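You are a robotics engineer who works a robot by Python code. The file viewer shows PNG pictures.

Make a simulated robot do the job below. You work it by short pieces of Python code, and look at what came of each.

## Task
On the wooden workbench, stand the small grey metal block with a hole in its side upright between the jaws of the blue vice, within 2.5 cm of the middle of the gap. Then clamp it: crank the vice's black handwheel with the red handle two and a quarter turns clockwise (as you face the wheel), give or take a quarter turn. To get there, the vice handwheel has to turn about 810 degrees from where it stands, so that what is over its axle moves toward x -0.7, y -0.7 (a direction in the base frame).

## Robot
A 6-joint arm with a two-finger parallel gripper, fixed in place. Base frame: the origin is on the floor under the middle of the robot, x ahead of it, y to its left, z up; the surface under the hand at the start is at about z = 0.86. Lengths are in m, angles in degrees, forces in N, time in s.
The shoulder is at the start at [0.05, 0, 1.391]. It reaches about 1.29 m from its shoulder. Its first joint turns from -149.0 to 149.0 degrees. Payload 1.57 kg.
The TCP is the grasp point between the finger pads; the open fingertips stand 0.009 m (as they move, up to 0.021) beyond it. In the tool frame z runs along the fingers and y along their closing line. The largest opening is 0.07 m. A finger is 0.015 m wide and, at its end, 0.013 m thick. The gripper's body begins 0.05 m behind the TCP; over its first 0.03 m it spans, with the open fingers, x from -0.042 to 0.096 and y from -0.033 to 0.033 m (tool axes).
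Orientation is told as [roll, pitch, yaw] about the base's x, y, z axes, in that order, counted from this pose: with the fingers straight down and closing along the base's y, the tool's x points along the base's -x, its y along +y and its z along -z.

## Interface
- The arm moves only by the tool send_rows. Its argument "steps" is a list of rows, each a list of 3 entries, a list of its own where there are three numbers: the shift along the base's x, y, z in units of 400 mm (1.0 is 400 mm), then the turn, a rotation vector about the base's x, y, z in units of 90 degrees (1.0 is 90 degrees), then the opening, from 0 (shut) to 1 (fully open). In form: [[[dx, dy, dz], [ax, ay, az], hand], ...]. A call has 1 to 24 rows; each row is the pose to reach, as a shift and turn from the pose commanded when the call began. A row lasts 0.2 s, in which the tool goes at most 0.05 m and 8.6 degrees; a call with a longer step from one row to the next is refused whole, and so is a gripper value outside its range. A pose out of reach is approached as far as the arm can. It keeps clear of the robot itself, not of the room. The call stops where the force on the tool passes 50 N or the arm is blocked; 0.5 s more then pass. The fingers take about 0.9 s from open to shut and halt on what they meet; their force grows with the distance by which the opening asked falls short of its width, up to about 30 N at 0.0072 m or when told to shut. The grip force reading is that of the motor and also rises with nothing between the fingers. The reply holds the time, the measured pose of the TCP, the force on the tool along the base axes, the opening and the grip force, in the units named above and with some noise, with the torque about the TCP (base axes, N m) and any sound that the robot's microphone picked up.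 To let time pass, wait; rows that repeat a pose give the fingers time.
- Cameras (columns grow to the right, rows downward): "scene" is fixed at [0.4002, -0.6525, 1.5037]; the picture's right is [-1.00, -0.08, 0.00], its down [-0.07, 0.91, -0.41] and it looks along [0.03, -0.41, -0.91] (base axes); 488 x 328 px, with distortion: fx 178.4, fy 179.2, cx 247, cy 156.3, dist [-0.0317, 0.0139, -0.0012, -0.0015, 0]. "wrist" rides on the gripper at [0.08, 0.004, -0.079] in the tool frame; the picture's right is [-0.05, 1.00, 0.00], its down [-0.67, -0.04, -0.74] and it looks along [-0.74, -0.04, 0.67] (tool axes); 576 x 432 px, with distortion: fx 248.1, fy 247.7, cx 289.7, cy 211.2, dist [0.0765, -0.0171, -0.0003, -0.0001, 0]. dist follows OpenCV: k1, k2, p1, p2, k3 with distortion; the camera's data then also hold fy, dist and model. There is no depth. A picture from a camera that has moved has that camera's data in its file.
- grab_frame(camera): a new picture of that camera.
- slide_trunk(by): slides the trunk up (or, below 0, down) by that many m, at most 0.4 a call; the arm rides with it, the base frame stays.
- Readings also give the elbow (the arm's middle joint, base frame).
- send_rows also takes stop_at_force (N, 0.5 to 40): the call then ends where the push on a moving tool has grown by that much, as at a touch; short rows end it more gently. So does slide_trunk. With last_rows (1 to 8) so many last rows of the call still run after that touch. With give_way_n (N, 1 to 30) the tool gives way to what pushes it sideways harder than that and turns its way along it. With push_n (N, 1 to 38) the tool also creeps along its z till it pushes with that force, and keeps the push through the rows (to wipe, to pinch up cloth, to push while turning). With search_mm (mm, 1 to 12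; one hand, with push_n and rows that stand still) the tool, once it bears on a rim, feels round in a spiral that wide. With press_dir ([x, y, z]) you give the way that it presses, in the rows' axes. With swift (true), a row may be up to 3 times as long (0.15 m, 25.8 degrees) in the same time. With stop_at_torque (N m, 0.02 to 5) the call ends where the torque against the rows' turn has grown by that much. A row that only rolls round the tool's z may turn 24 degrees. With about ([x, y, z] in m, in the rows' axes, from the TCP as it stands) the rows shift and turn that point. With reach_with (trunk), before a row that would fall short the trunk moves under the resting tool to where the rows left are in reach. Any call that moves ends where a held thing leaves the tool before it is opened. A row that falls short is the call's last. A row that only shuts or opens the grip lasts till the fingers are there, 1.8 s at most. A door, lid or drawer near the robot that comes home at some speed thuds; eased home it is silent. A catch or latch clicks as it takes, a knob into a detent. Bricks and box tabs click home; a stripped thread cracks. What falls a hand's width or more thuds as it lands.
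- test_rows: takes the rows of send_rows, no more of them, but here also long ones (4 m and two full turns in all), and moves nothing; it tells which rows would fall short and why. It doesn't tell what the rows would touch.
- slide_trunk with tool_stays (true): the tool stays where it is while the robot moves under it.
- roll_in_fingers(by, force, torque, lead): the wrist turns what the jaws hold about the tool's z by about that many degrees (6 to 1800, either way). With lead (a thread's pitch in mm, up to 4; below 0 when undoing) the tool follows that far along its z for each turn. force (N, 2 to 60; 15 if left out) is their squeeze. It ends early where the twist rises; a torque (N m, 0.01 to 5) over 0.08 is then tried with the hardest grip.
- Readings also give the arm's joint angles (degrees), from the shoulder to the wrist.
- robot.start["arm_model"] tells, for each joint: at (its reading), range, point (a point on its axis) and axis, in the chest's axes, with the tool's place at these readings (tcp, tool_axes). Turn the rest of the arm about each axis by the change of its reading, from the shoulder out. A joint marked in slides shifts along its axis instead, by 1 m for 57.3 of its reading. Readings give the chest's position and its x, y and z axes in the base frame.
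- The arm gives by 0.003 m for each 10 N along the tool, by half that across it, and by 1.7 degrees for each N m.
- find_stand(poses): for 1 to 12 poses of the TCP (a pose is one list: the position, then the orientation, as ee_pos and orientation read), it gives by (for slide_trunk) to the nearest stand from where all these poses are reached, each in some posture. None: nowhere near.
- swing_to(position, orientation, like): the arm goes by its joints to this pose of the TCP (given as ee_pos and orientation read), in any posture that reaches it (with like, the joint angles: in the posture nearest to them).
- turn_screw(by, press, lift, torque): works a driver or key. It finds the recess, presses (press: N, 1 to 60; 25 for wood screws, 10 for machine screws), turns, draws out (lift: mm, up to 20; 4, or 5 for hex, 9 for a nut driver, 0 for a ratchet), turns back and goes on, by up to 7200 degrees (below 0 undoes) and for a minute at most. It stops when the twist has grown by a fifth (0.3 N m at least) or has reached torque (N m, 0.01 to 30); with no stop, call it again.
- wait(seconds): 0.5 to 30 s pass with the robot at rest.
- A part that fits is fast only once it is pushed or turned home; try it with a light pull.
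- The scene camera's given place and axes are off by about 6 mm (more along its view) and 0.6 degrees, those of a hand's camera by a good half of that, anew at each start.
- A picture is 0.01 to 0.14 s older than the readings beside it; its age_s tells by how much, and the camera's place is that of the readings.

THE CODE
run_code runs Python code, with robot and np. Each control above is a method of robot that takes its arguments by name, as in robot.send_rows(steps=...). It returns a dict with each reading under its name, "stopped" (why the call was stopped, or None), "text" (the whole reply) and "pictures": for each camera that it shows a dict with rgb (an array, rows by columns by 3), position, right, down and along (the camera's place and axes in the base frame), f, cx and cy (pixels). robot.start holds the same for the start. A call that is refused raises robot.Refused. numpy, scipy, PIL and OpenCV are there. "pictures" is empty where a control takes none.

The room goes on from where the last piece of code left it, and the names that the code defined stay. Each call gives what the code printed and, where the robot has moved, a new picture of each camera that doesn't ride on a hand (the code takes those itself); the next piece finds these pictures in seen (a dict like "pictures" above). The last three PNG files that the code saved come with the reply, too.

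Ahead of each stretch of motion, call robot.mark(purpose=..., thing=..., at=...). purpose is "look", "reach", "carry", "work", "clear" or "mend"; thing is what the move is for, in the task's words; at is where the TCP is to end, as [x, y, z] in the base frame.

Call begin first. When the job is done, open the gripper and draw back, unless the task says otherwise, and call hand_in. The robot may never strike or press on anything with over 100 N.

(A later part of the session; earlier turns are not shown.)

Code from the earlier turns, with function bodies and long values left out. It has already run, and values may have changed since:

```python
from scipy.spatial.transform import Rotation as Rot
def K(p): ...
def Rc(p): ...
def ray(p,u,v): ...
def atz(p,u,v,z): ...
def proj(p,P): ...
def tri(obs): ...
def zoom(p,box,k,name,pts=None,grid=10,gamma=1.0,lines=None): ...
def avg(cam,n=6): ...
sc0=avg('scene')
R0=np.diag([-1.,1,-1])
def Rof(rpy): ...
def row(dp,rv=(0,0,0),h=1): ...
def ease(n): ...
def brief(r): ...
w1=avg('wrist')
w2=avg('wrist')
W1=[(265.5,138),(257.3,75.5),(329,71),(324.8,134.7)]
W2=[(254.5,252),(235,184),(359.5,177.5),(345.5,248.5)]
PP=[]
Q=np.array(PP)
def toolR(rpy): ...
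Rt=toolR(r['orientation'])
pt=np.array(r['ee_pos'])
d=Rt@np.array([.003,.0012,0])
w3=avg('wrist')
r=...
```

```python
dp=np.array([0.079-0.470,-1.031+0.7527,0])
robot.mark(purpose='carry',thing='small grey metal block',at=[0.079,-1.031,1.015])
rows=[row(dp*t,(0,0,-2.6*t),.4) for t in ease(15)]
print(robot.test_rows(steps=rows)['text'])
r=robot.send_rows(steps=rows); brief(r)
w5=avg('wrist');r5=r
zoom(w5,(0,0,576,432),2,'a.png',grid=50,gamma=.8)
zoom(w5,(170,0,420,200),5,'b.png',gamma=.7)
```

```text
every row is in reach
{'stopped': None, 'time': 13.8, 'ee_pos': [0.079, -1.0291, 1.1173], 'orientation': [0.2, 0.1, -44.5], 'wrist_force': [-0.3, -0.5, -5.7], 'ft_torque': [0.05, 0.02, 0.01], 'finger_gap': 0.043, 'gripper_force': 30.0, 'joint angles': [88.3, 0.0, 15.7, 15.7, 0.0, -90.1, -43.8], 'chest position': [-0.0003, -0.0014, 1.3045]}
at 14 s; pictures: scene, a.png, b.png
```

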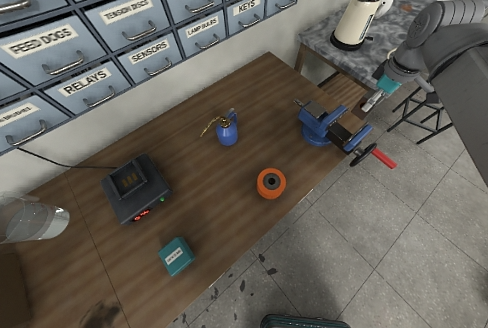

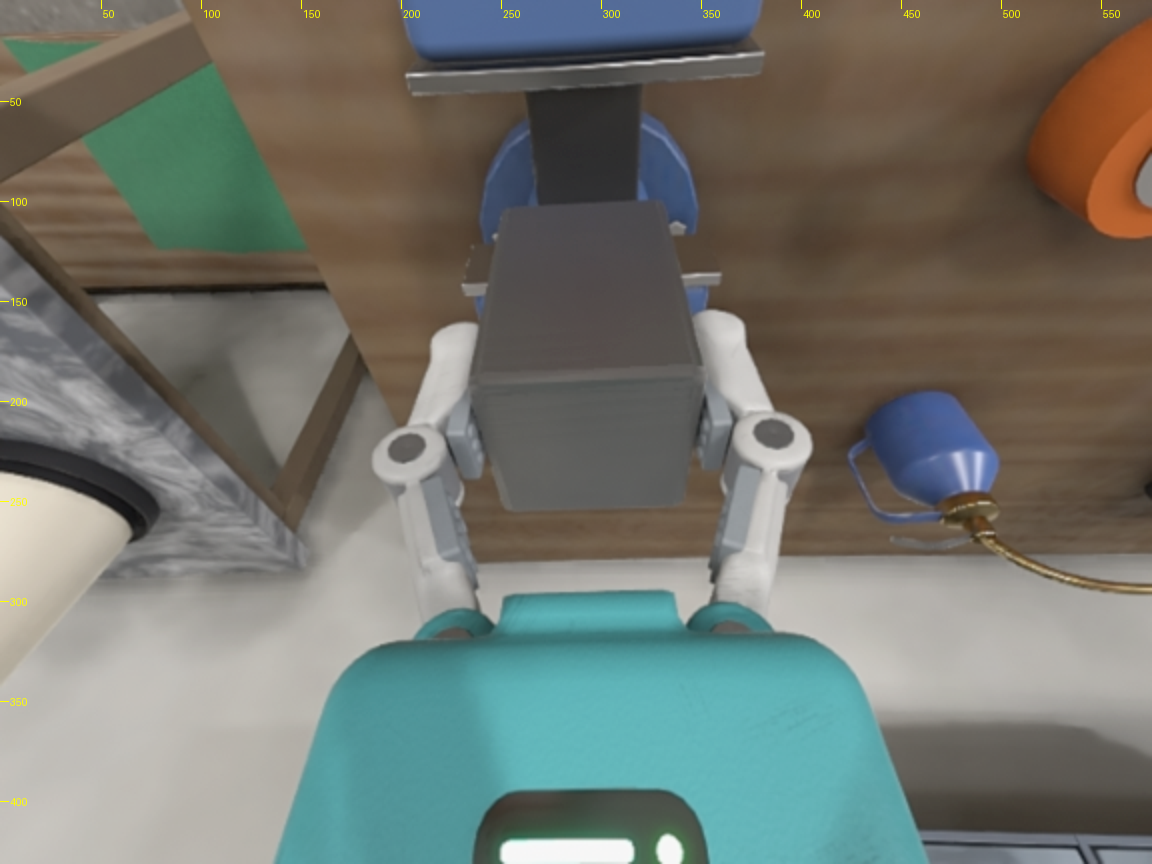

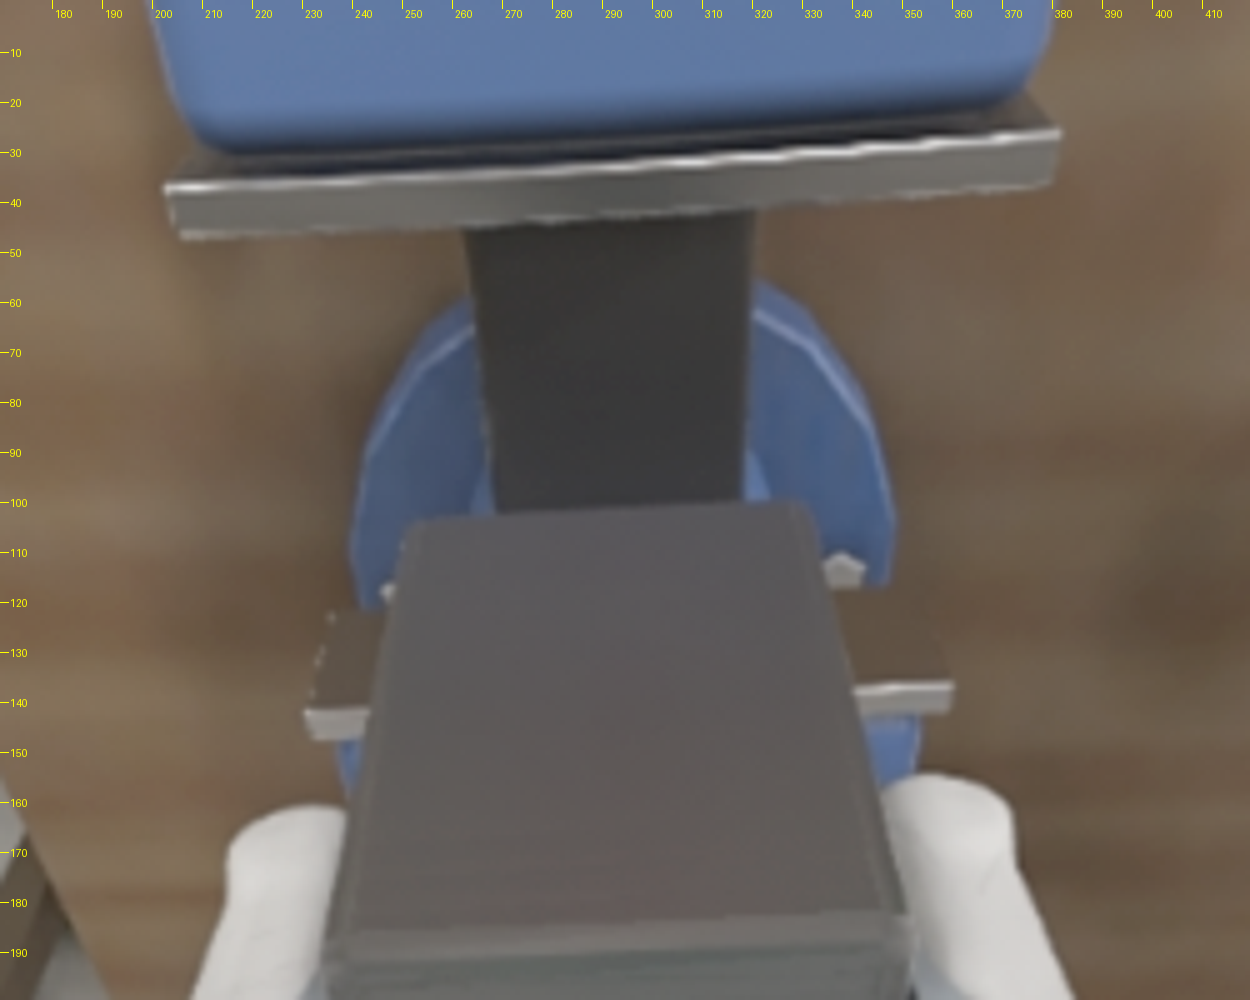

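```python
J5=dict(fjR=(230.3,141.3),fjL=(360.5,135.7),mjR=(205.3,47.5),mjL=(380,36))
JS=dict(fjL=(328.5,125.5),fjR=(349,108),mjL=(347.5,139.5),mjR=(367,121))
for k in J5: print(k,tri([(w5,*J5[k]),(sc0,*JS[k])]))
Rt=toolR(r5['orientation']);pt=w5['position']-Rt@np.array([.08,.004,-.079]);print(pt)
for z in (.99,1.0,1.01):
    Q={k:atz(w5,*J5[k],z) for k in J5}
    print(z,{k:Rt.T@(v-pt) for k,v in Q.items()},np.mean(list(Q.values()),0))
for z in (.95,.96,.97):
    print(z,[Rt.T@(atz(w5,*uv,z)-pt) for uv in [(262.5,45),(320.8,42),(268.5,101),(318.3,99)]])
# block in the tool frame (front face at x = +0.0215)
def on_plane(p,u,v,n,c):
    o,d=ray(p,u,v); return o+d*(c-n@o)/(n@d)
for uv in [(250.5,104),(331.5,99),(234,189),(352.5,183)]:
    print(Rt.T@(on_plane(w5,*uv,Rt[:,0],Rt[:,0]@pt+.0215)-pt))
sc5=avg('scene');zoom(sc5,(280,65,410,185),8,'a.png',gamma=.7,pts=proj(sc5,[pt,pt-[0,0,.055]]))
```

```text
fjR (array([ 0.0696, -1.0945,  1.0038]), [0.0012, 0.0012])
fjL (array([ 0.151 , -1.0153,  1.0011]), [0.0009, 0.0009])
mjR (array([ 0.0195, -1.0427,  1.0071]), [0.0034, 0.0034])
mjL (array([ 0.0979, -0.9642,  1.0052]), [0.0026, 0.0026])
[ 0.0798 -1.0291  1.1177]
0.99 {'fjR': array([-0.0487, -0.0591,  0.1275]), 'fjL': array([-0.0492,  0.0623,  0.1279]), 'mjR': array([ 0.0255, -0.0588,  0.1276]), 'mjL': array([0.0258, 0.0625, 0.128 ])} [ 0.0894 -1.0356  0.99  ]
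1.0 {'fjR': array([-0.0424, -0.056 ,  0.1175]), 'fjL': array([-0.043 ,  0.0595,  0.1179]), 'mjR': array([ 0.0281, -0.0558,  0.1176]), 'mjL': array([0.0284, 0.0597, 0.118 ])} [ 0.0863 -1.0324  1.    ]
1.01 {'fjR': array([-0.0362, -0.053 ,  0.1075]), 'fjL': array([-0.0367,  0.0567,  0.1079]), 'mjR': array([ 0.0308, -0.0527,  0.1076]), 'mjL': array([0.031 , 0.0569, 0.108 ])} [ 0.0832 -1.0293  1.01  ]
0.95 [array([ 0.0149, -0.0227,  0.1677]), array([0.0144, 0.0259, 0.1679]), array([-0.0309, -0.0232,  0.1676]), array([-0.0316,  0.0257,  0.1678])]
0.96 [array([ 0.0175, -0.0217,  0.1577]), array([0.0171, 0.025 , 0.1579]), array([-0.0265, -0.0221,  0.1576]), array([-0.0271,  0.0249,  0.1578])]
0.97 [array([ 0.0202, -0.0206,  0.1477]), array([0.0197, 0.0242, 0.1479]), array([-0.022 , -0.021 ,  0.1476]), array([-0.0225,  0.024 ,  0.1478])]
[ 0.0215 -0.0195  0.0486]
[0.0215 0.022  0.0495]
[ 0.0215 -0.0186 -0.0152]
[ 0.0215  0.0225 -0.0144]
at 14 s; pictures: a.png
```

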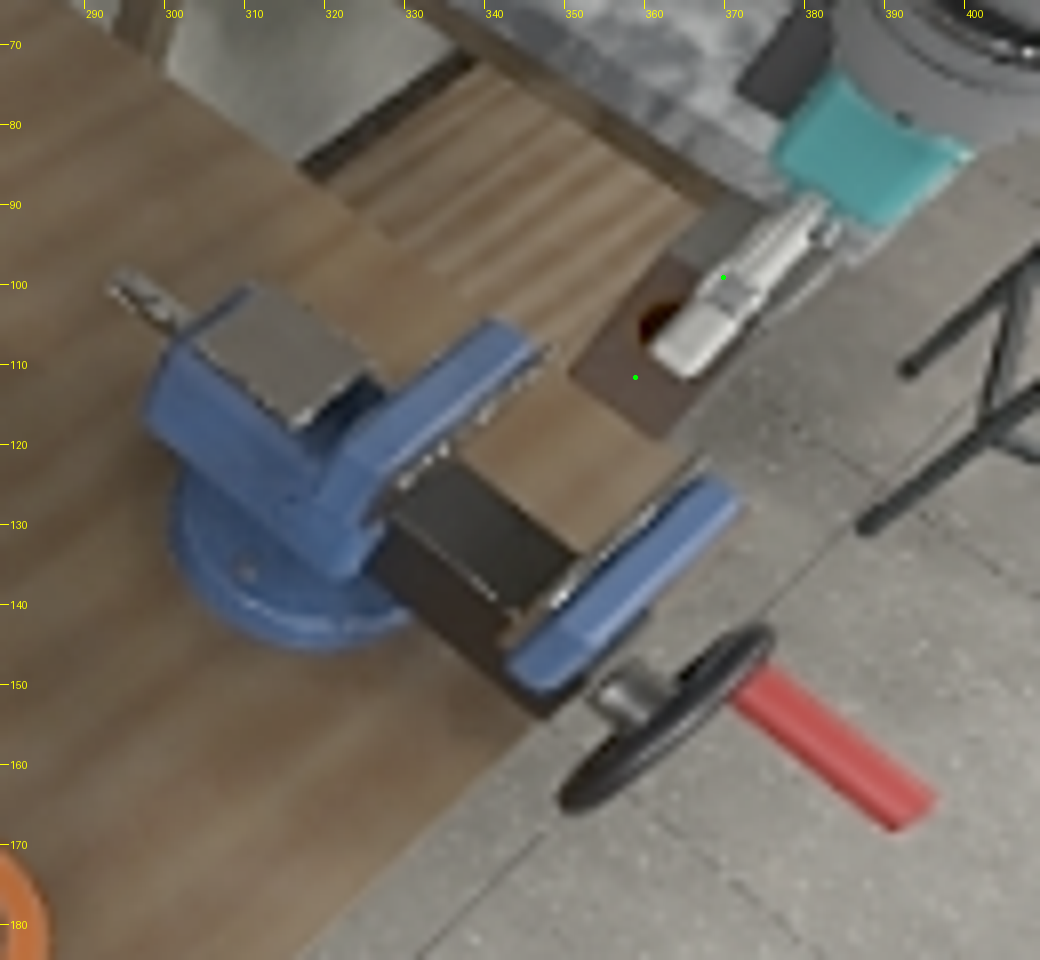

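```python
U=np.array([np.cos(np.radians(45.4)),np.sin(np.radians(45.4)),0]);A=np.array([-U[1],U[0],0]);Z=np.array([0,0,1.])
uc=np.mean([atz(sc0,*JS[k],1.004)@U for k in JS]);print('uc',uc)
for z in (.95,.96,.97): print(z,[round(atz(sc0,*uv,z)@U-uc,4) for uv in [(330,129.5),(341.5,139.5),(337,121.7),(351.5,133.8)]])
print('plate bottom',on_plane(w5,235.5,121.5,Rt[:,0],Rt[:,0]@pt-.0407))
d=-A*.008
r=robot.send_rows(steps=[row(d*.5,h=.4),row(d,h=.4)]); brief(r)
r=robot.slide_trunk(by=-0.05); brief(r)
w6=avg('wrist');r6=r
zoom(w6,(0,0,576,432),2,'a.png',grid=50,gamma=.8)
zoom(w6,(160,0,430,200),5,'b.png',gamma=.7)
```

```text
uc -0.6726062915283688
0.95 [np.float64(0.0222), np.float64(0.0244), np.float64(-0.0259), np.float64(-0.0233)]
0.96 [np.float64(0.0306), np.float64(0.0328), np.float64(-0.0166), np.float64(-0.0141)]
0.97 [np.float64(0.0391), np.float64(0.0412), np.float64(-0.0073), np.float64(-0.0048)]
plate bottom [ 0.0701 -1.0967  0.9686]
{'stopped': None, 'time': 14.7, 'ee_pos': [0.087, -1.0346, 1.1171], 'orientation': [0.2, 0.1, -44.5], 'wrist_force': [0.3, -0.6, -5.9], 'ft_torque': [0.0, 0.04, -0.02], 'finger_gap': 0.043, 'gripper_force': 29.4, 'joint angles': [88.0, 0.0, 15.9, 15.9, 0.0, -90.1, -43.6], 'chest position': [-0.0004, -0.0015, 1.3045]}
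{'stopped': None, 'time': 15.8, 'ee_pos': [0.0849, -1.0352, 1.0676], 'orientation': [0.2, 0.1, -44.5], 'wrist_force': [1.1, 0.2, -6.3], 'ft_torque': [0.01, 0.04, 0.01], 'finger_gap': 0.043, 'gripper_force': 30.2, 'joint angles': [88.1, 0.0, 15.9, 15.9, 0.0, -90.1, -43.6], 'chest position': [-0.0001, -0.0008, 1.2548]}
at 16 s; pictures: scene, a.png, b.png
```

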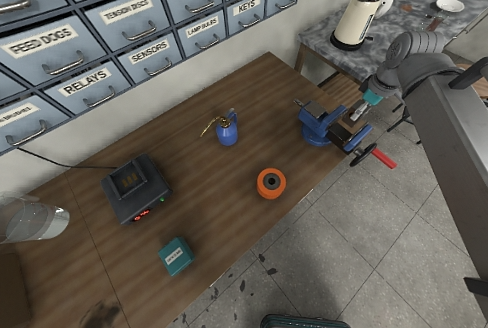

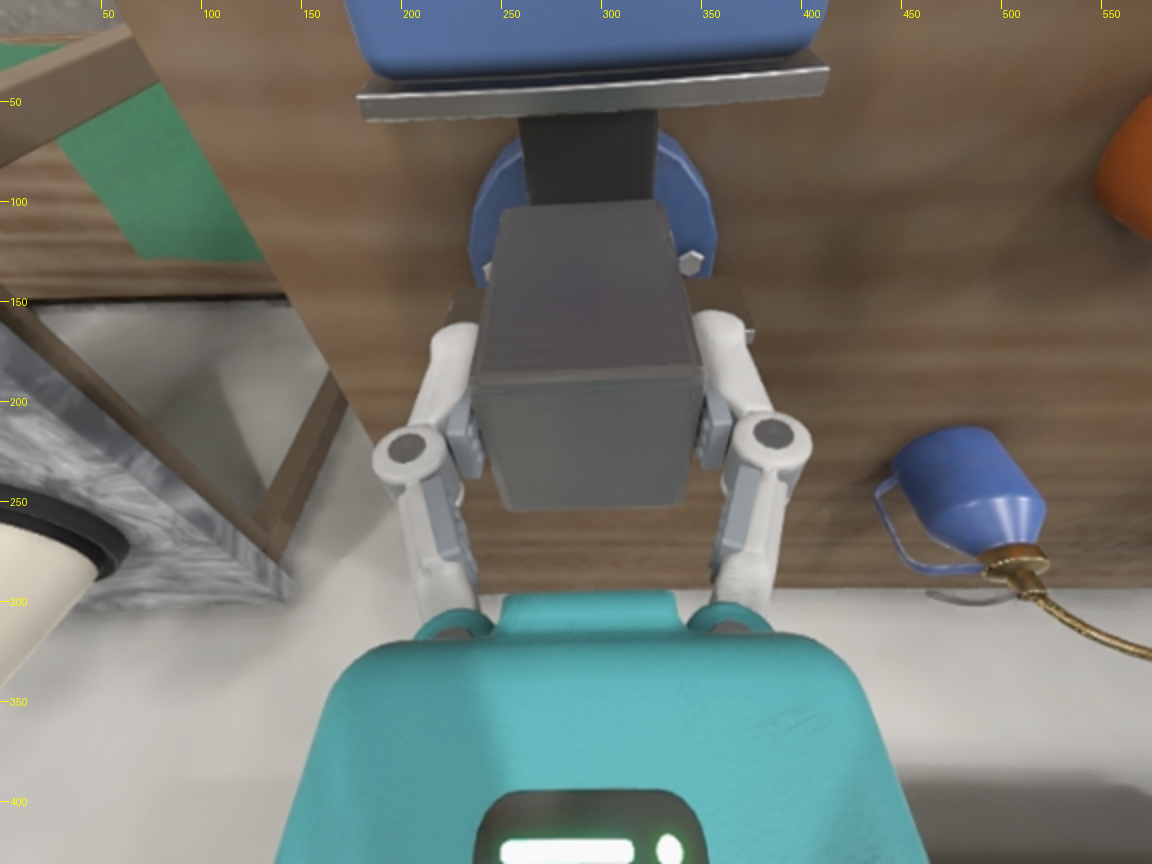

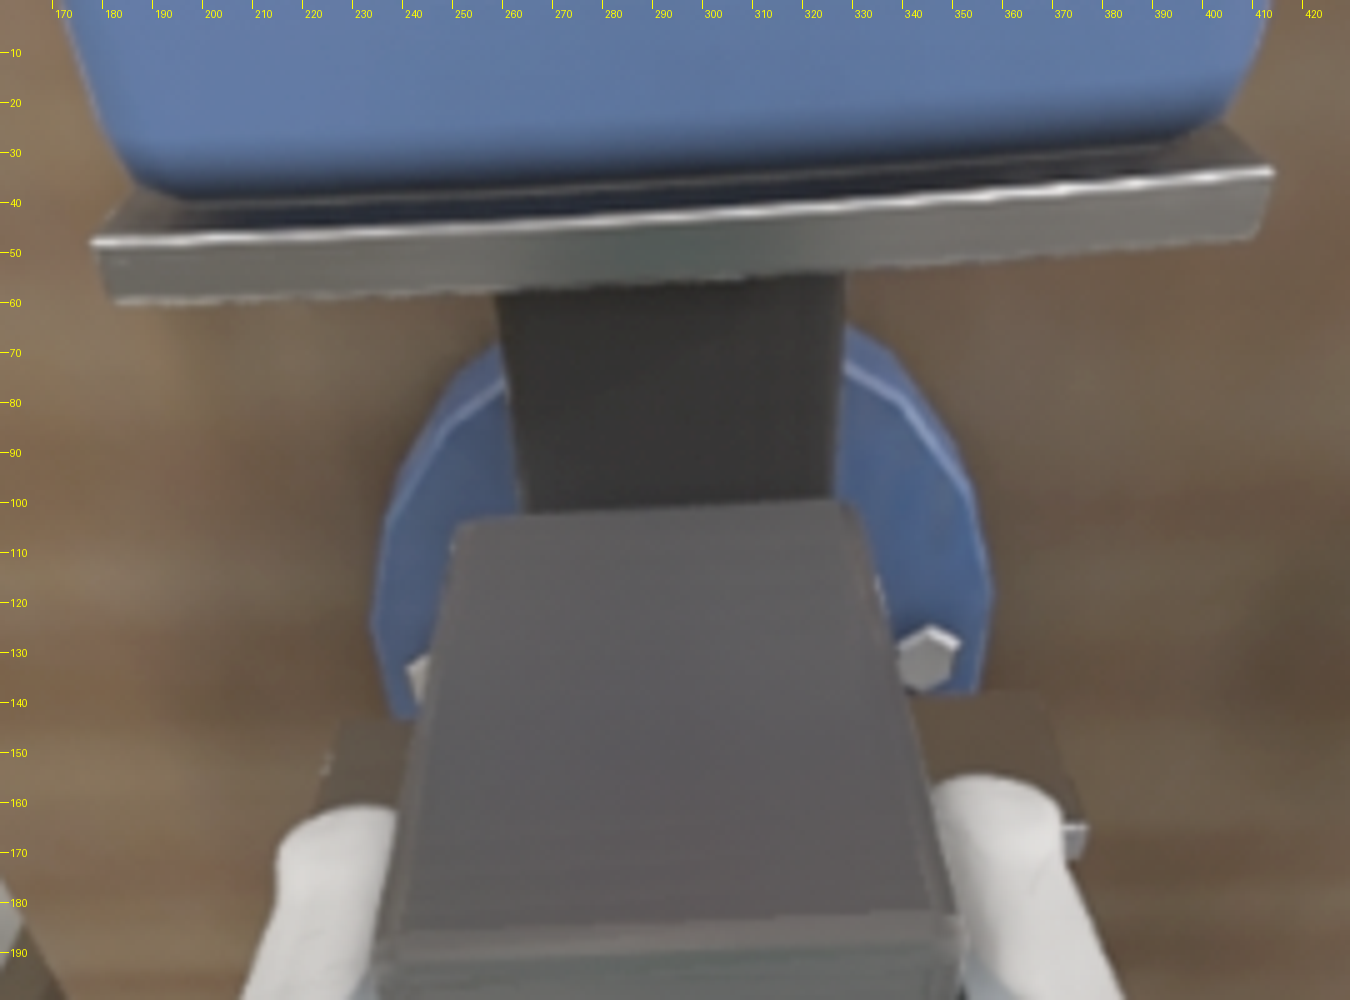

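```python
J6=dict(fjL=(377.3,164.3),mjR=(182.3,60.7),mjL=(410.8,47))
Rt=toolR(r6['orientation']);pt=w6['position']-Rt@np.array([.08,.004,-.079]);print(pt)
L={}
for k in J6:
    P,e=tri([(w5,*J5[k]),(w6,*J6[k])]);L[k]=Rt.T@(P-pt);print(k,P,e,L[k])
if L['fjL'][0]<-.026 and L['mjL'][0]>.028:
    r=robot.slide_trunk(by=-0.075,stop_at_force=5); brief(r); print(r['text'])
    w7=avg('wrist');r7=r
    zoom(w7,(0,0,576,432),2,'a.png',grid=50,gamma=.8)
    sc7=avg('scene');zoom(sc7,(280,65,410,185),8,'b.png',gamma=.7)
```

```text
[ 0.0854 -1.0362  1.0688]
fjL [ 0.1426 -1.0135  1.0148] [0.0006, 0.0006] [-0.025   0.0561  0.0542]
mjR [ 0.0216 -1.045   1.0103] [0.0007, 0.0007] [ 0.0392 -0.0511  0.0585]
mjL [ 0.0966 -0.9673  1.0137] [0.0009, 0.0009] [0.0402 0.0568 0.0554]
at 16 s; pictures: none, as the robot has not moved
```

```python
sc6=avg('scene',10);w6=avg('wrist',20)
pt=w6['position']-Rt@np.array([.08,.004,-.079]);print(pt)
zoom(sc6,(315,90,385,155),14,'a.png',gamma=.6,grid=5)
for z in (1.003,1.008,1.013):
    print(z,{k:(Rt.T@(atz(w6,*J6[k],z)-pt)).round(4) for k in J6},{k:round(atz(sc6,*JS[k],z)@A,4) for k in JS})
print(pt@A,pt@U)
```

```text
[ 0.0854 -1.0362  1.0688]
1.003 {'fjL': array([-0.0348,  0.0602,  0.066 ]), 'mjR': array([ 0.0364, -0.0538,  0.0657]), 'mjL': array([0.036 , 0.0608, 0.0661])} {'fjL': np.float64(-0.8193), 'fjR': np.float64(-0.8172), 'mjL': np.float64(-0.7443), 'mjR': np.float64(-0.743)}
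1.008 {'fjL': array([-0.0308,  0.0583,  0.061 ]), 'mjR': array([ 0.0379, -0.0518,  0.0607]), 'mjL': array([0.0376, 0.0588, 0.0611])} {'fjL': np.float64(-0.8185), 'fjR': np.float64(-0.8165), 'mjL': np.float64(-0.7443), 'mjR': np.float64(-0.743)}
1.013 {'fjL': array([-0.0268,  0.0563,  0.056 ]), 'mjR': array([ 0.0394, -0.0498,  0.0557]), 'mjL': array([0.0391, 0.0569, 0.0561])} {'fjL': np.float64(-0.8178), 'fjR': np.float64(-0.8157), 'mjL': np.float64(-0.7443), 'mjR': np.float64(-0.743)}
-0.7883659840565534 -0.6778947410464502
at 16 s; pictures: a.png
```

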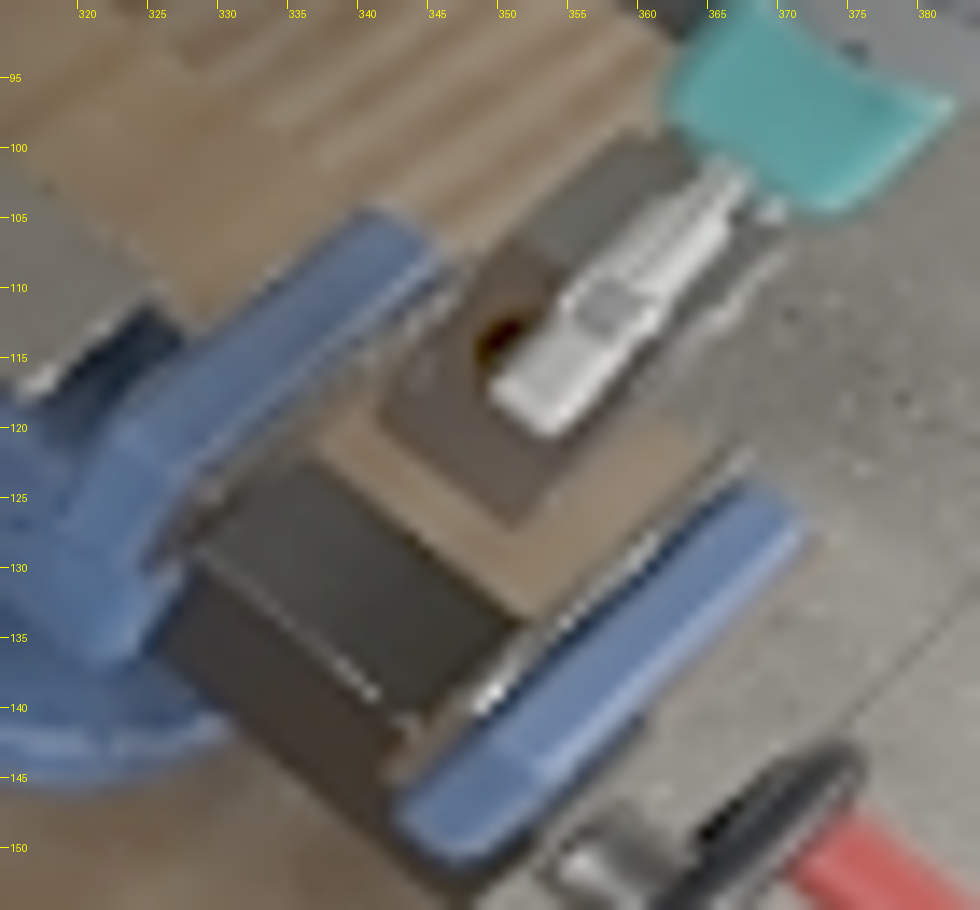

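```python
b=[atz(sc6,*uv,1.018) for uv in [(341,119.5),(351,127.3)]];print([(round(p@A,4),round(p@U,4)) for p in b])
print([round(atz(sc6,*uv,1.005)@A,4) for uv in [(343.5,112.3),(330,124.5),(349.3,139.3)]])
if b[0]@A>-0.8135:
    r=robot.slide_trunk(by=-0.075,stop_at_force=5); brief(r); print(r['text'])
    w7=avg('wrist');r7=r
    zoom(w7,(0,0,576,432),2,'a.png',grid=50,gamma=.8)
    sc7=avg('scene');zoom(sc7,(280,65,410,185),8,'b.png',gamma=.7)
```

```text
[(np.float64(-0.8043), np.float64(-0.6527)), (np.float64(-0.7639), np.float64(-0.6525))]
[np.float64(-0.8185), np.float64(-0.8182), np.float64(-0.7409)]
{'stopped': 'the force on the tool changed by as much as was asked; the commanded pose is now the measured one', 'time': 20.2, 'ee_pos': [0.0862, -1.0366, 1.006], 'orientation': [0.1, 0.1, -44.5], 'wrist_force': [-0.6, -1.1, -5.8], 'ft_torque': [0.01, 0.03, -0.01], 'finger_gap': 0.043, 'gripper_force': 30.2, 'joint angles': [88.0, 0.0, 15.9, 15.9, 0.0, -90.1, -43.6], 'chest position': [-0.0011, -0.0001, 1.1932]}
time: 20.2
ee_pos: [0.0862, -1.0366, 1.006]
orientation: [0.1, 0.1, -44.5]
wrist_force: [-0.6, -1.1, -5.8]
ft_torque: [0.01, 0.03, -0.01]
finger_gap: 0.043
gripper_force: 30.2
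joint angles: [88.0, 0.0, 15.9, 15.9, 0.0, -90.1, -43.6]
elbow: [0.083, -0.9343, 1.1914]
trunk travel left (down, up): [-0.687, 0.283]
chest position: [-0.0011, -0.0001, 1.1932]
chest axes: [[1.0, 0.0, 0.0001], [0.0, 1.0, 0.0001], [-0.0001, -0.0001, 1.0]]
stopped: the force on the tool changed by as much as was asked; the commanded pose is now the measured one
at 20 s; pictures: scene, a.png, b.png
```

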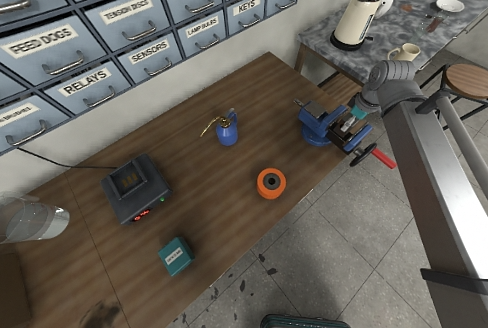

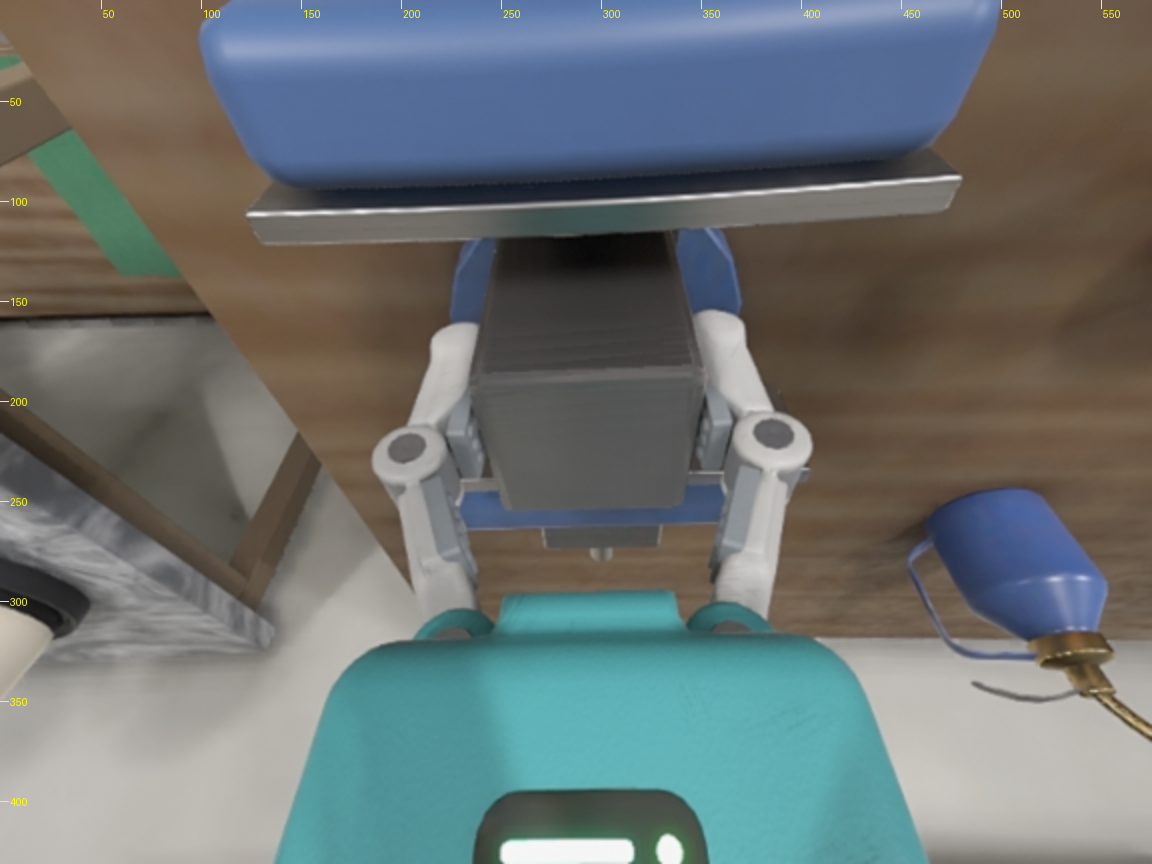

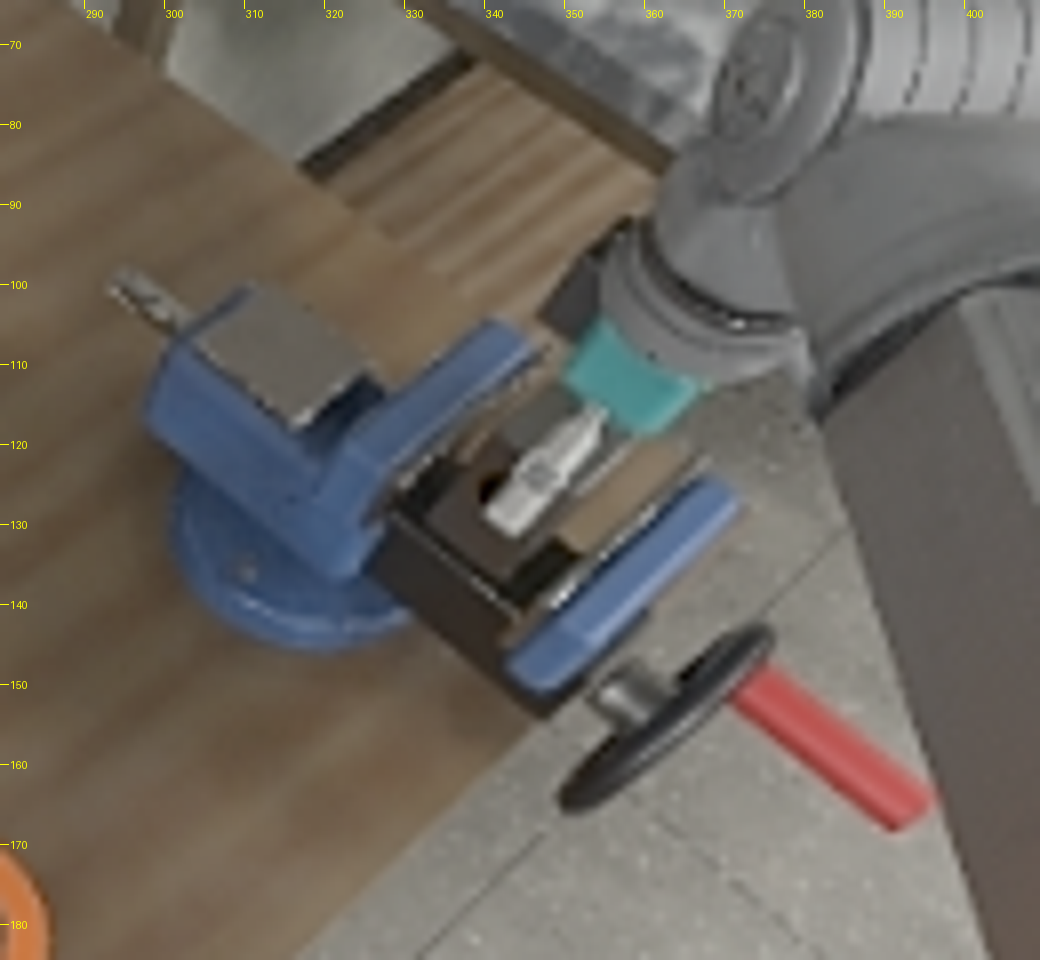

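```python
w7=avg('wrist',20)
J7=dict(fjL=(404.5,233),mjR=(131.5,121.7),mjL=(473,104))
for k in J7: print(k,tri([(w5,*J5[k]),(w7,*J7[k])]),tri([(w6,*J6[k]),(w7,*J7[k])]))
try:
    r=robot.slide_trunk(by=-0.002); brief(r)
except robot.Refused as e: print('refused',e)
```

```text
fjL (array([ 0.1495, -1.0149,  1.0044]), [0.0005, 0.0005]) (array([ 0.1545, -1.0171,  1.0009]), [0.001, 0.001])
mjR (array([ 0.0209, -1.048 ,  1.0019]), [0.0001, 0.0001]) (array([ 0.0211, -1.051 ,  0.9986]), [0.0004, 0.0004])
mjL (array([ 0.0985, -0.9659,  1.0074]), [0.0005, 0.0005]) (array([ 0.1017, -0.9662,  1.0038]), [0.0013, 0.0013])
{'stopped': None, 'time': 20.9, 'ee_pos': [0.0856, -1.036, 1.0053], 'orientation': [0.1, 0.0, -44.5], 'wrist_force': [0.3, 0.6, -3.7], 'ft_torque': [0.01, 0.09, -0.02], 'finger_gap': 0.043, 'gripper_force': 29.7, 'joint angles': [88.0, 0.0, 15.9, 15.9, 0.0, -90.0, -43.6], 'chest position': [0.0, -0.0004, 1.1912]}
at 21 s; pictures: scene
```

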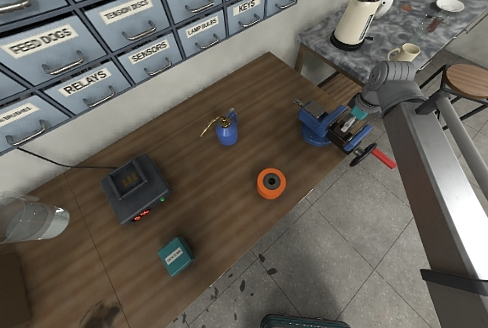

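```python
robot.mark(purpose='clear',thing='small grey metal block',at=[0.0856,-1.036,1.06])
r=robot.send_rows(steps=[row((0,0,0),h=1)]); brief(r)
r=robot.slide_trunk(by=0.055); brief(r); r8=r
w8=avg('wrist',12);sc8=avg('scene',12)
zoom(w8,(0,0,576,432),2,'a.png',grid=50,gamma=.8)
def uaz(P): return np.array([P@U,P@A,P[2]])
def W3(u,a,z): return u*U+a*A+z*Z
for n,uv in dict(wheelc=(362.8,154.3),hub=(357.5,151.3),sp=(294,99.5),sp2=(301,105)).items(): print(n,uaz(on_plane(sc0,*uv,U,uc)))
for du in (-.02,-.03,-.04):
    print(du,[uaz(on_plane(sc0,*uv,U,uc+du)) for uv in [(373,149.7),(394,166.2),(391.3,168.5),(396.8,164)]])
c=on_plane(sc0,362.8,154.3,U,uc)
th=np.radians(np.arange(0,361,10))
zoom(sc0,(335,130,405,180),14,'b.png',gamma=.6,grid=5,pts=proj(sc0,[c+.053*(U*np.cos(t)+Z*np.sin(t)) for t in th]))
zoom(sc8,(280,65,410,185),8,'c.png',gamma=.7)
```

```text
{'stopped': None, 'time': 22.1, 'ee_pos': [0.0856, -1.0359, 1.0032], 'orientation': [0.1, 0.1, -44.5], 'wrist_force': [-0.6, 0.4, -0.5], 'ft_torque': [0.02, -0.01, 0.02], 'finger_gap': 0.0695, 'gripper_force': 0.1, 'joint angles': [88.0, 0.0, 15.9, 15.9, 0.0, -90.1, -43.6], 'chest position': [-0.0012, -0.0002, 1.1907]}
{'stopped': None, 'time': 23.3, 'ee_pos': [0.0854, -1.0375, 1.0586], 'orientation': [0.1, 0.1, -44.5], 'wrist_force': [0.3, -0.7, -0.3], 'ft_torque': [0.02, 0.0, -0.01], 'finger_gap': 0.0695, 'gripper_force': 0.1, 'joint angles': [88.1, 0.0, 15.9, 15.9, 0.0, -90.1, -43.6], 'chest position': [-0.0001, -0.0006, 1.2455]}
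wheelc [-0.6726 -0.6715  0.9314]
hub [-0.6726 -0.6907  0.9261]
sp [-0.6726 -1.0063  0.928 ]
sp2 [-0.6726 -0.9676  0.9285]
-0.02 [array([-0.6926, -0.6611,  0.9575]), array([-0.6926, -0.5797,  0.9576]), array([-0.6926, -0.5768,  0.9418]), array([-0.6926, -0.5821,  0.9727])]
-0.03 [array([-0.7026, -0.6594,  0.9468]), array([-0.7026, -0.5765,  0.9469]), array([-0.7026, -0.5735,  0.9308]), array([-0.7026, -0.5789,  0.9623])]
-0.04 [array([-0.7126, -0.6578,  0.9361]), array([-0.7126, -0.5733,  0.9362]), array([-0.7126, -0.5702,  0.9197]), array([-0.7126, -0.5758,  0.9518])]
at 23 s; pictures: scene, a.png, b.png, c.png
```

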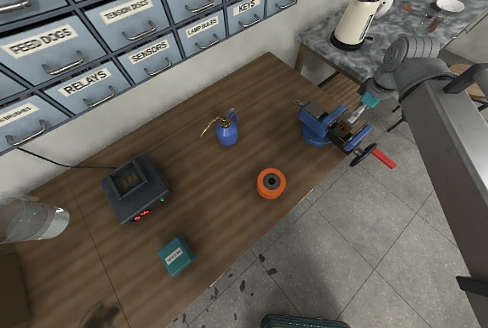

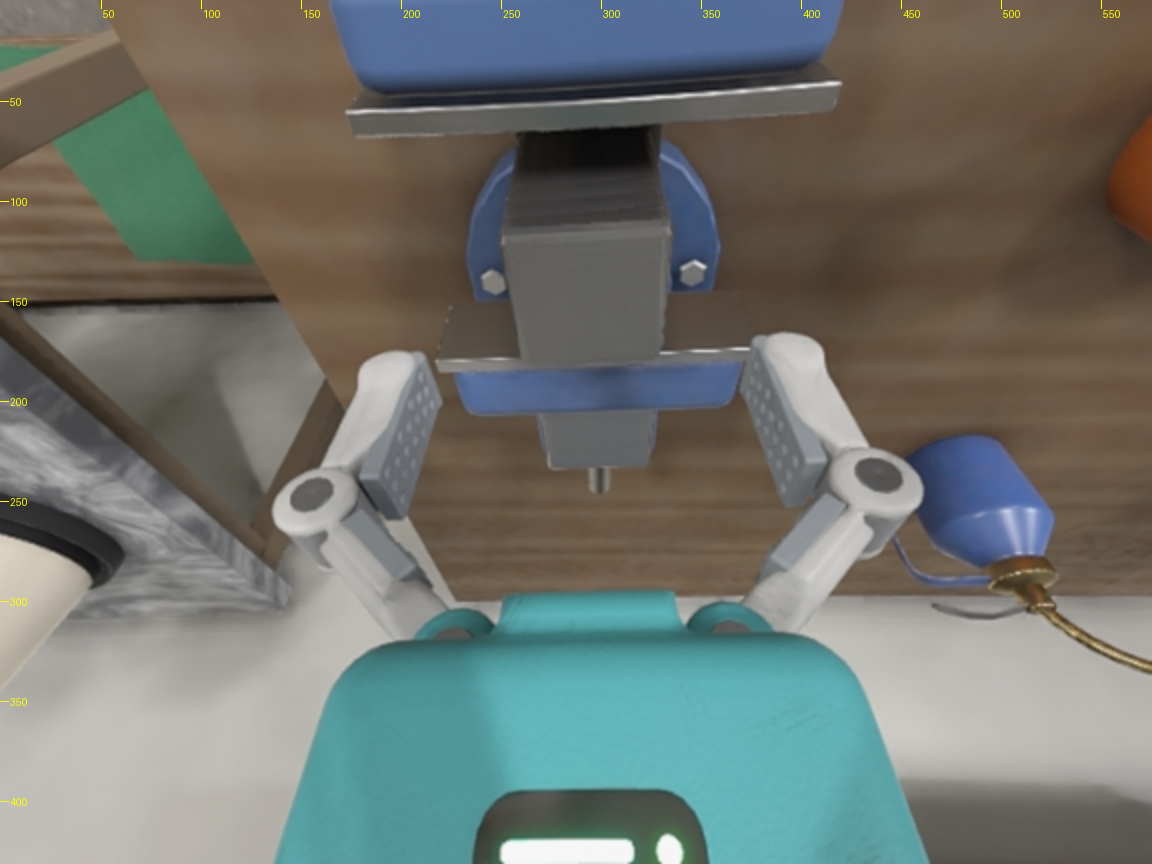

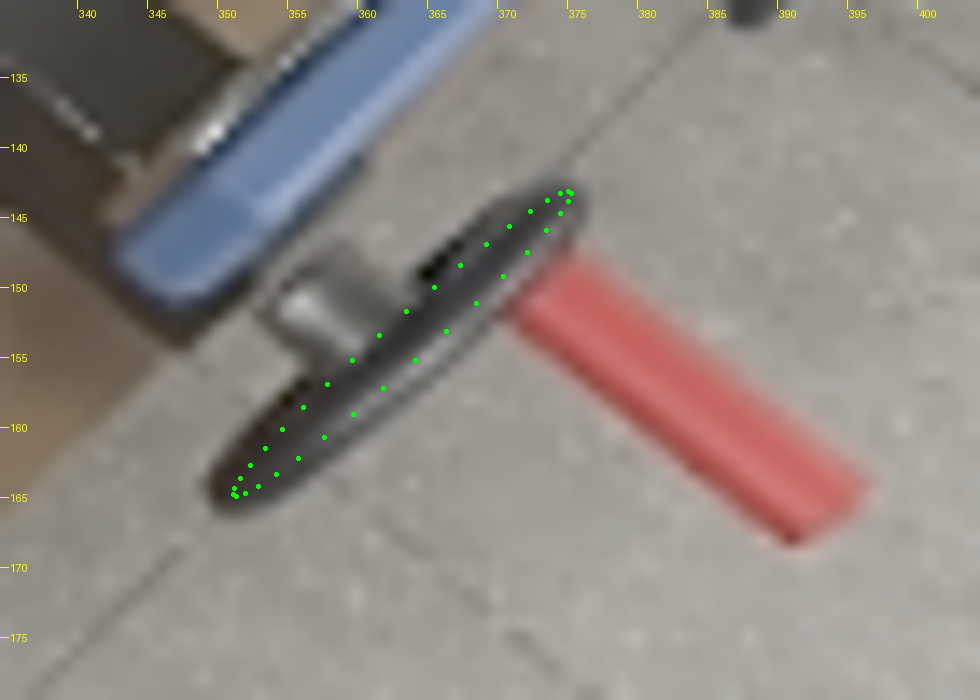

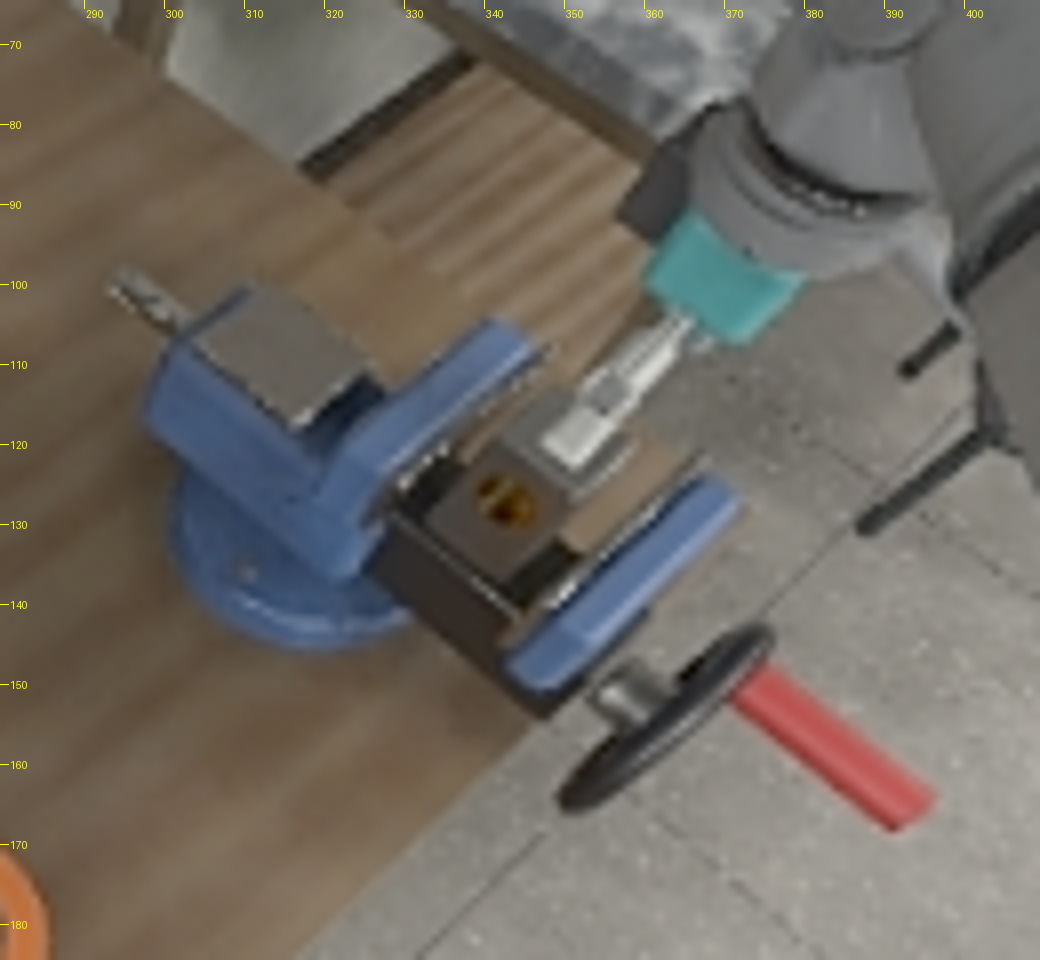

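```python
LT=0.1861
def Rtool(pitch):  # tool x along the axle, z along -U pitched down
    p=np.radians(pitch); z=-U*np.cos(p)-Z*np.sin(p); return np.array([A,np.cross(z,A),z]).T
def pose_from(p):
    Rw=np.array([[-0.0531,0.9986,0.0014],[-0.6659,-0.0343,-0.7452],[-0.7442,-0.0405,0.6667]]).T
    return None
Rcmd=toolR([0,0,-44.6]); print(Rcmd,Rtool(90))
pt8=w8['position']-toolR(r8['orientation'])@np.array([.08,.004,-.079]);print(pt8,uaz(pt8))
def trap(n,k=2):
    v=np.ones(n)
    for i in range(k): v[i]=v[-1-i]=(i+1)/(k+1)
    return np.cumsum(v)/v.sum()
wr0=pt8+LT*Z
wr1=W3(-0.678+LT+0.065,-0.604,wr0[2])
rows=[]
for t in trap(13):
    Rn=Rtool(90-90*t); p=wr0+(wr1-wr0)*t+LT*Rn[:,2]
    rows.append(row(p-pt8,Rot.from_matrix(Rn@Rtool(90).T).as_rotvec(degrees=True),1))
    print(uaz(p))
print(robot.test_rows(steps=rows)['text'])
```

```text
[[-0.712   0.7022  0.    ]
 [ 0.7022  0.712   0.    ]
 [ 0.      0.     -1.    ]] [[-0.712   0.7022 -0.    ]
 [ 0.7022  0.712  -0.    ]
 [ 0.     -0.     -1.    ]]
[ 0.0838 -1.0342  1.059 ] [-0.6776 -0.7858  1.059 ]
[-0.6788 -0.7803  1.0592]
[-0.6813 -0.7693  1.0608]
[-0.6844 -0.7528  1.0665]
[-0.6865 -0.7362  1.0758]
[-0.687  -0.7197  1.0885]
[-0.6855 -0.7032  1.1044]
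[-0.6815 -0.6866  1.1232]
[-0.6746 -0.6701  1.1444]
[-0.6646 -0.6536  1.1677]
[-0.651  -0.6371  1.1926]
[-0.6339 -0.6205  1.2186]
[-0.6204 -0.6095  1.2362]
[-0.613  -0.604   1.2451]
every row is in reach
at 23 s; pictures: scene
```

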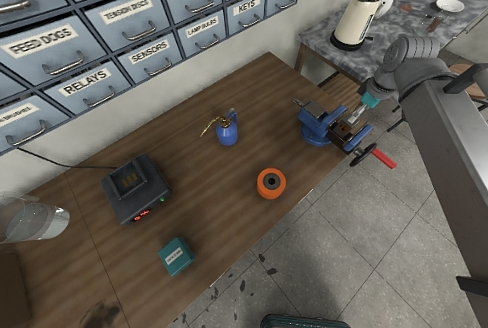

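```python
pt8=np.array([0.0856,-1.0364,1.0588]);wr0=pt8+LT*Z
wr1=W3(-0.678+LT+0.065,-0.604,wr0[2])
rows=[]
for t in trap(13):
    Rn=Rtool(90-90*t); p=wr0+(wr1-wr0)*t+LT*Rn[:,2]
    rows.append(row(p-pt8,Rot.from_matrix(Rn@Rtool(90).T).as_rotvec(degrees=True),1-0.25*t))
robot.mark(purpose='reach',thing='red handle of the vice handwheel',at=list(map(float,W3(-0.68,-0.604,0.975))))
r=robot.send_rows(steps=rows); brief(r); print(uaz(np.array(r['ee_pos'])))
if r['stopped'] is None:
    r=robot.slide_trunk(by=-0.21); brief(r); r9=r; print(uaz(np.array(r['ee_pos'])))
    w9=avg('wrist',8)
    zoom(w9,(0,0,576,432),2,'a.png',grid=50,gamma=.7)
```

```text
{'stopped': None, 'time': 26.2, 'ee_pos': [-0.0002, -0.8599, 1.2441], 'orientation': [-90.0, 0.2, -44.6], 'wrist_force': [-0.2, 0.6, -0.2], 'ft_torque': [0.04, 0.02, 0.0], 'finger_gap': 0.0526, 'gripper_force': 0.0, 'joint angles': [83.7, 0.0, 7.2, 7.2, -90.1, -51.0, -0.1], 'chest position': [-0.0, -0.0004, 1.2454]}
[-0.6124 -0.6036  1.2441]
{'stopped': None, 'time': 29.1, 'ee_pos': [-0.0002, -0.8602, 1.0344], 'orientation': [-90.0, 0.1, -44.6], 'wrist_force': [-0.4, 0.8, -0.4], 'ft_torque': [0.01, -0.01, -0.02], 'finger_gap': 0.0526, 'gripper_force': 0.0, 'joint angles': [83.7, 0.0, 7.2, 7.2, -90.0, -51.0, -0.2], 'chest position': [0.0, -0.0007, 1.0355]}
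[-0.6126 -0.6038  1.0344]
at 29 s; pictures: scene, a.png
```

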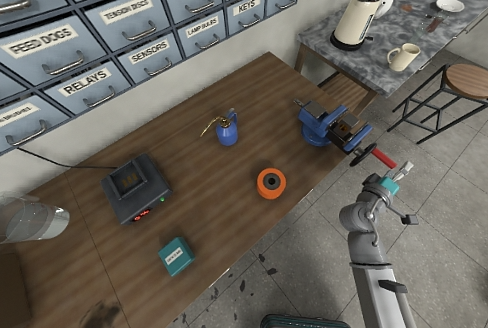

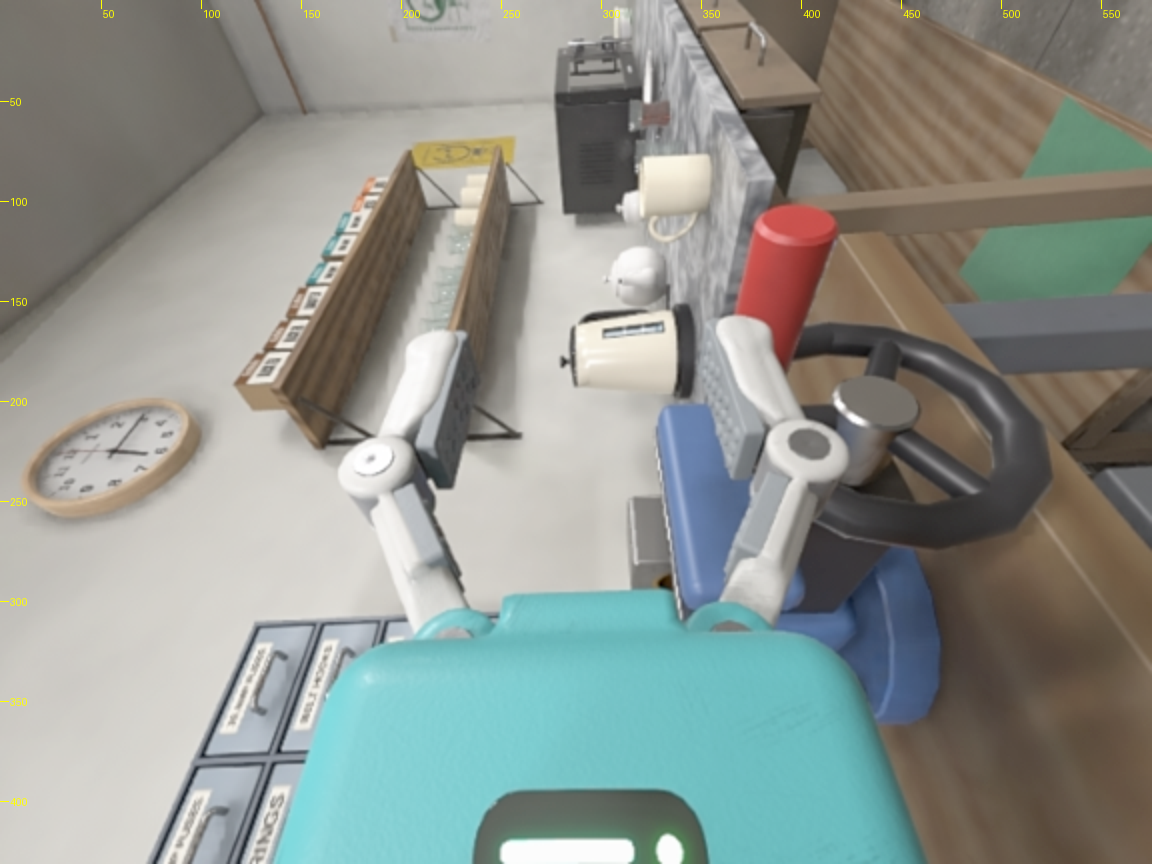

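```python
zoom(w9,(350,90,540,290),5,'a.png',gamma=.6)
P,e=tri([(w9,397,111.5),(sc0,394,166.2)]);print(uaz(P),e)
print(uaz(on_plane(w9,437,201,U,-.678)))
dz=float(np.clip(P[2]-1.0348,-.07,-.05))
r=robot.slide_trunk(by=dz); brief(r); r10=r; print(uaz(np.array(r['ee_pos'])))
w10=avg('wrist',8);sc10=avg('scene',8)
zoom(w10,(0,0,576,432),2,'b.png',grid=50,gamma=.7)
zoom(w10,(240,90,460,300),5,'c.png',gamma=.6)
```

```text
[-0.6668 -0.5893  0.9804] [0.004, 0.004]
[-0.678  -0.6767  0.9199]
{'stopped': None, 'time': 30.3, 'ee_pos': [-0.001, -0.8606, 0.981], 'orientation': [-90.0, 0.1, -44.6], 'wrist_force': [0.4, -0.5, 0.1], 'ft_torque': [0.01, 0.02, -0.01], 'finger_gap': 0.0526, 'gripper_force': 0.1, 'joint angles': [83.7, 0.0, 7.2, 7.2, -90.0, -51.0, -0.2], 'chest position': [-0.0001, 0.0003, 0.9801]}
[-0.6135 -0.6036  0.981 ]
at 30 s; pictures: scene, a.png, b.png, c.png
```

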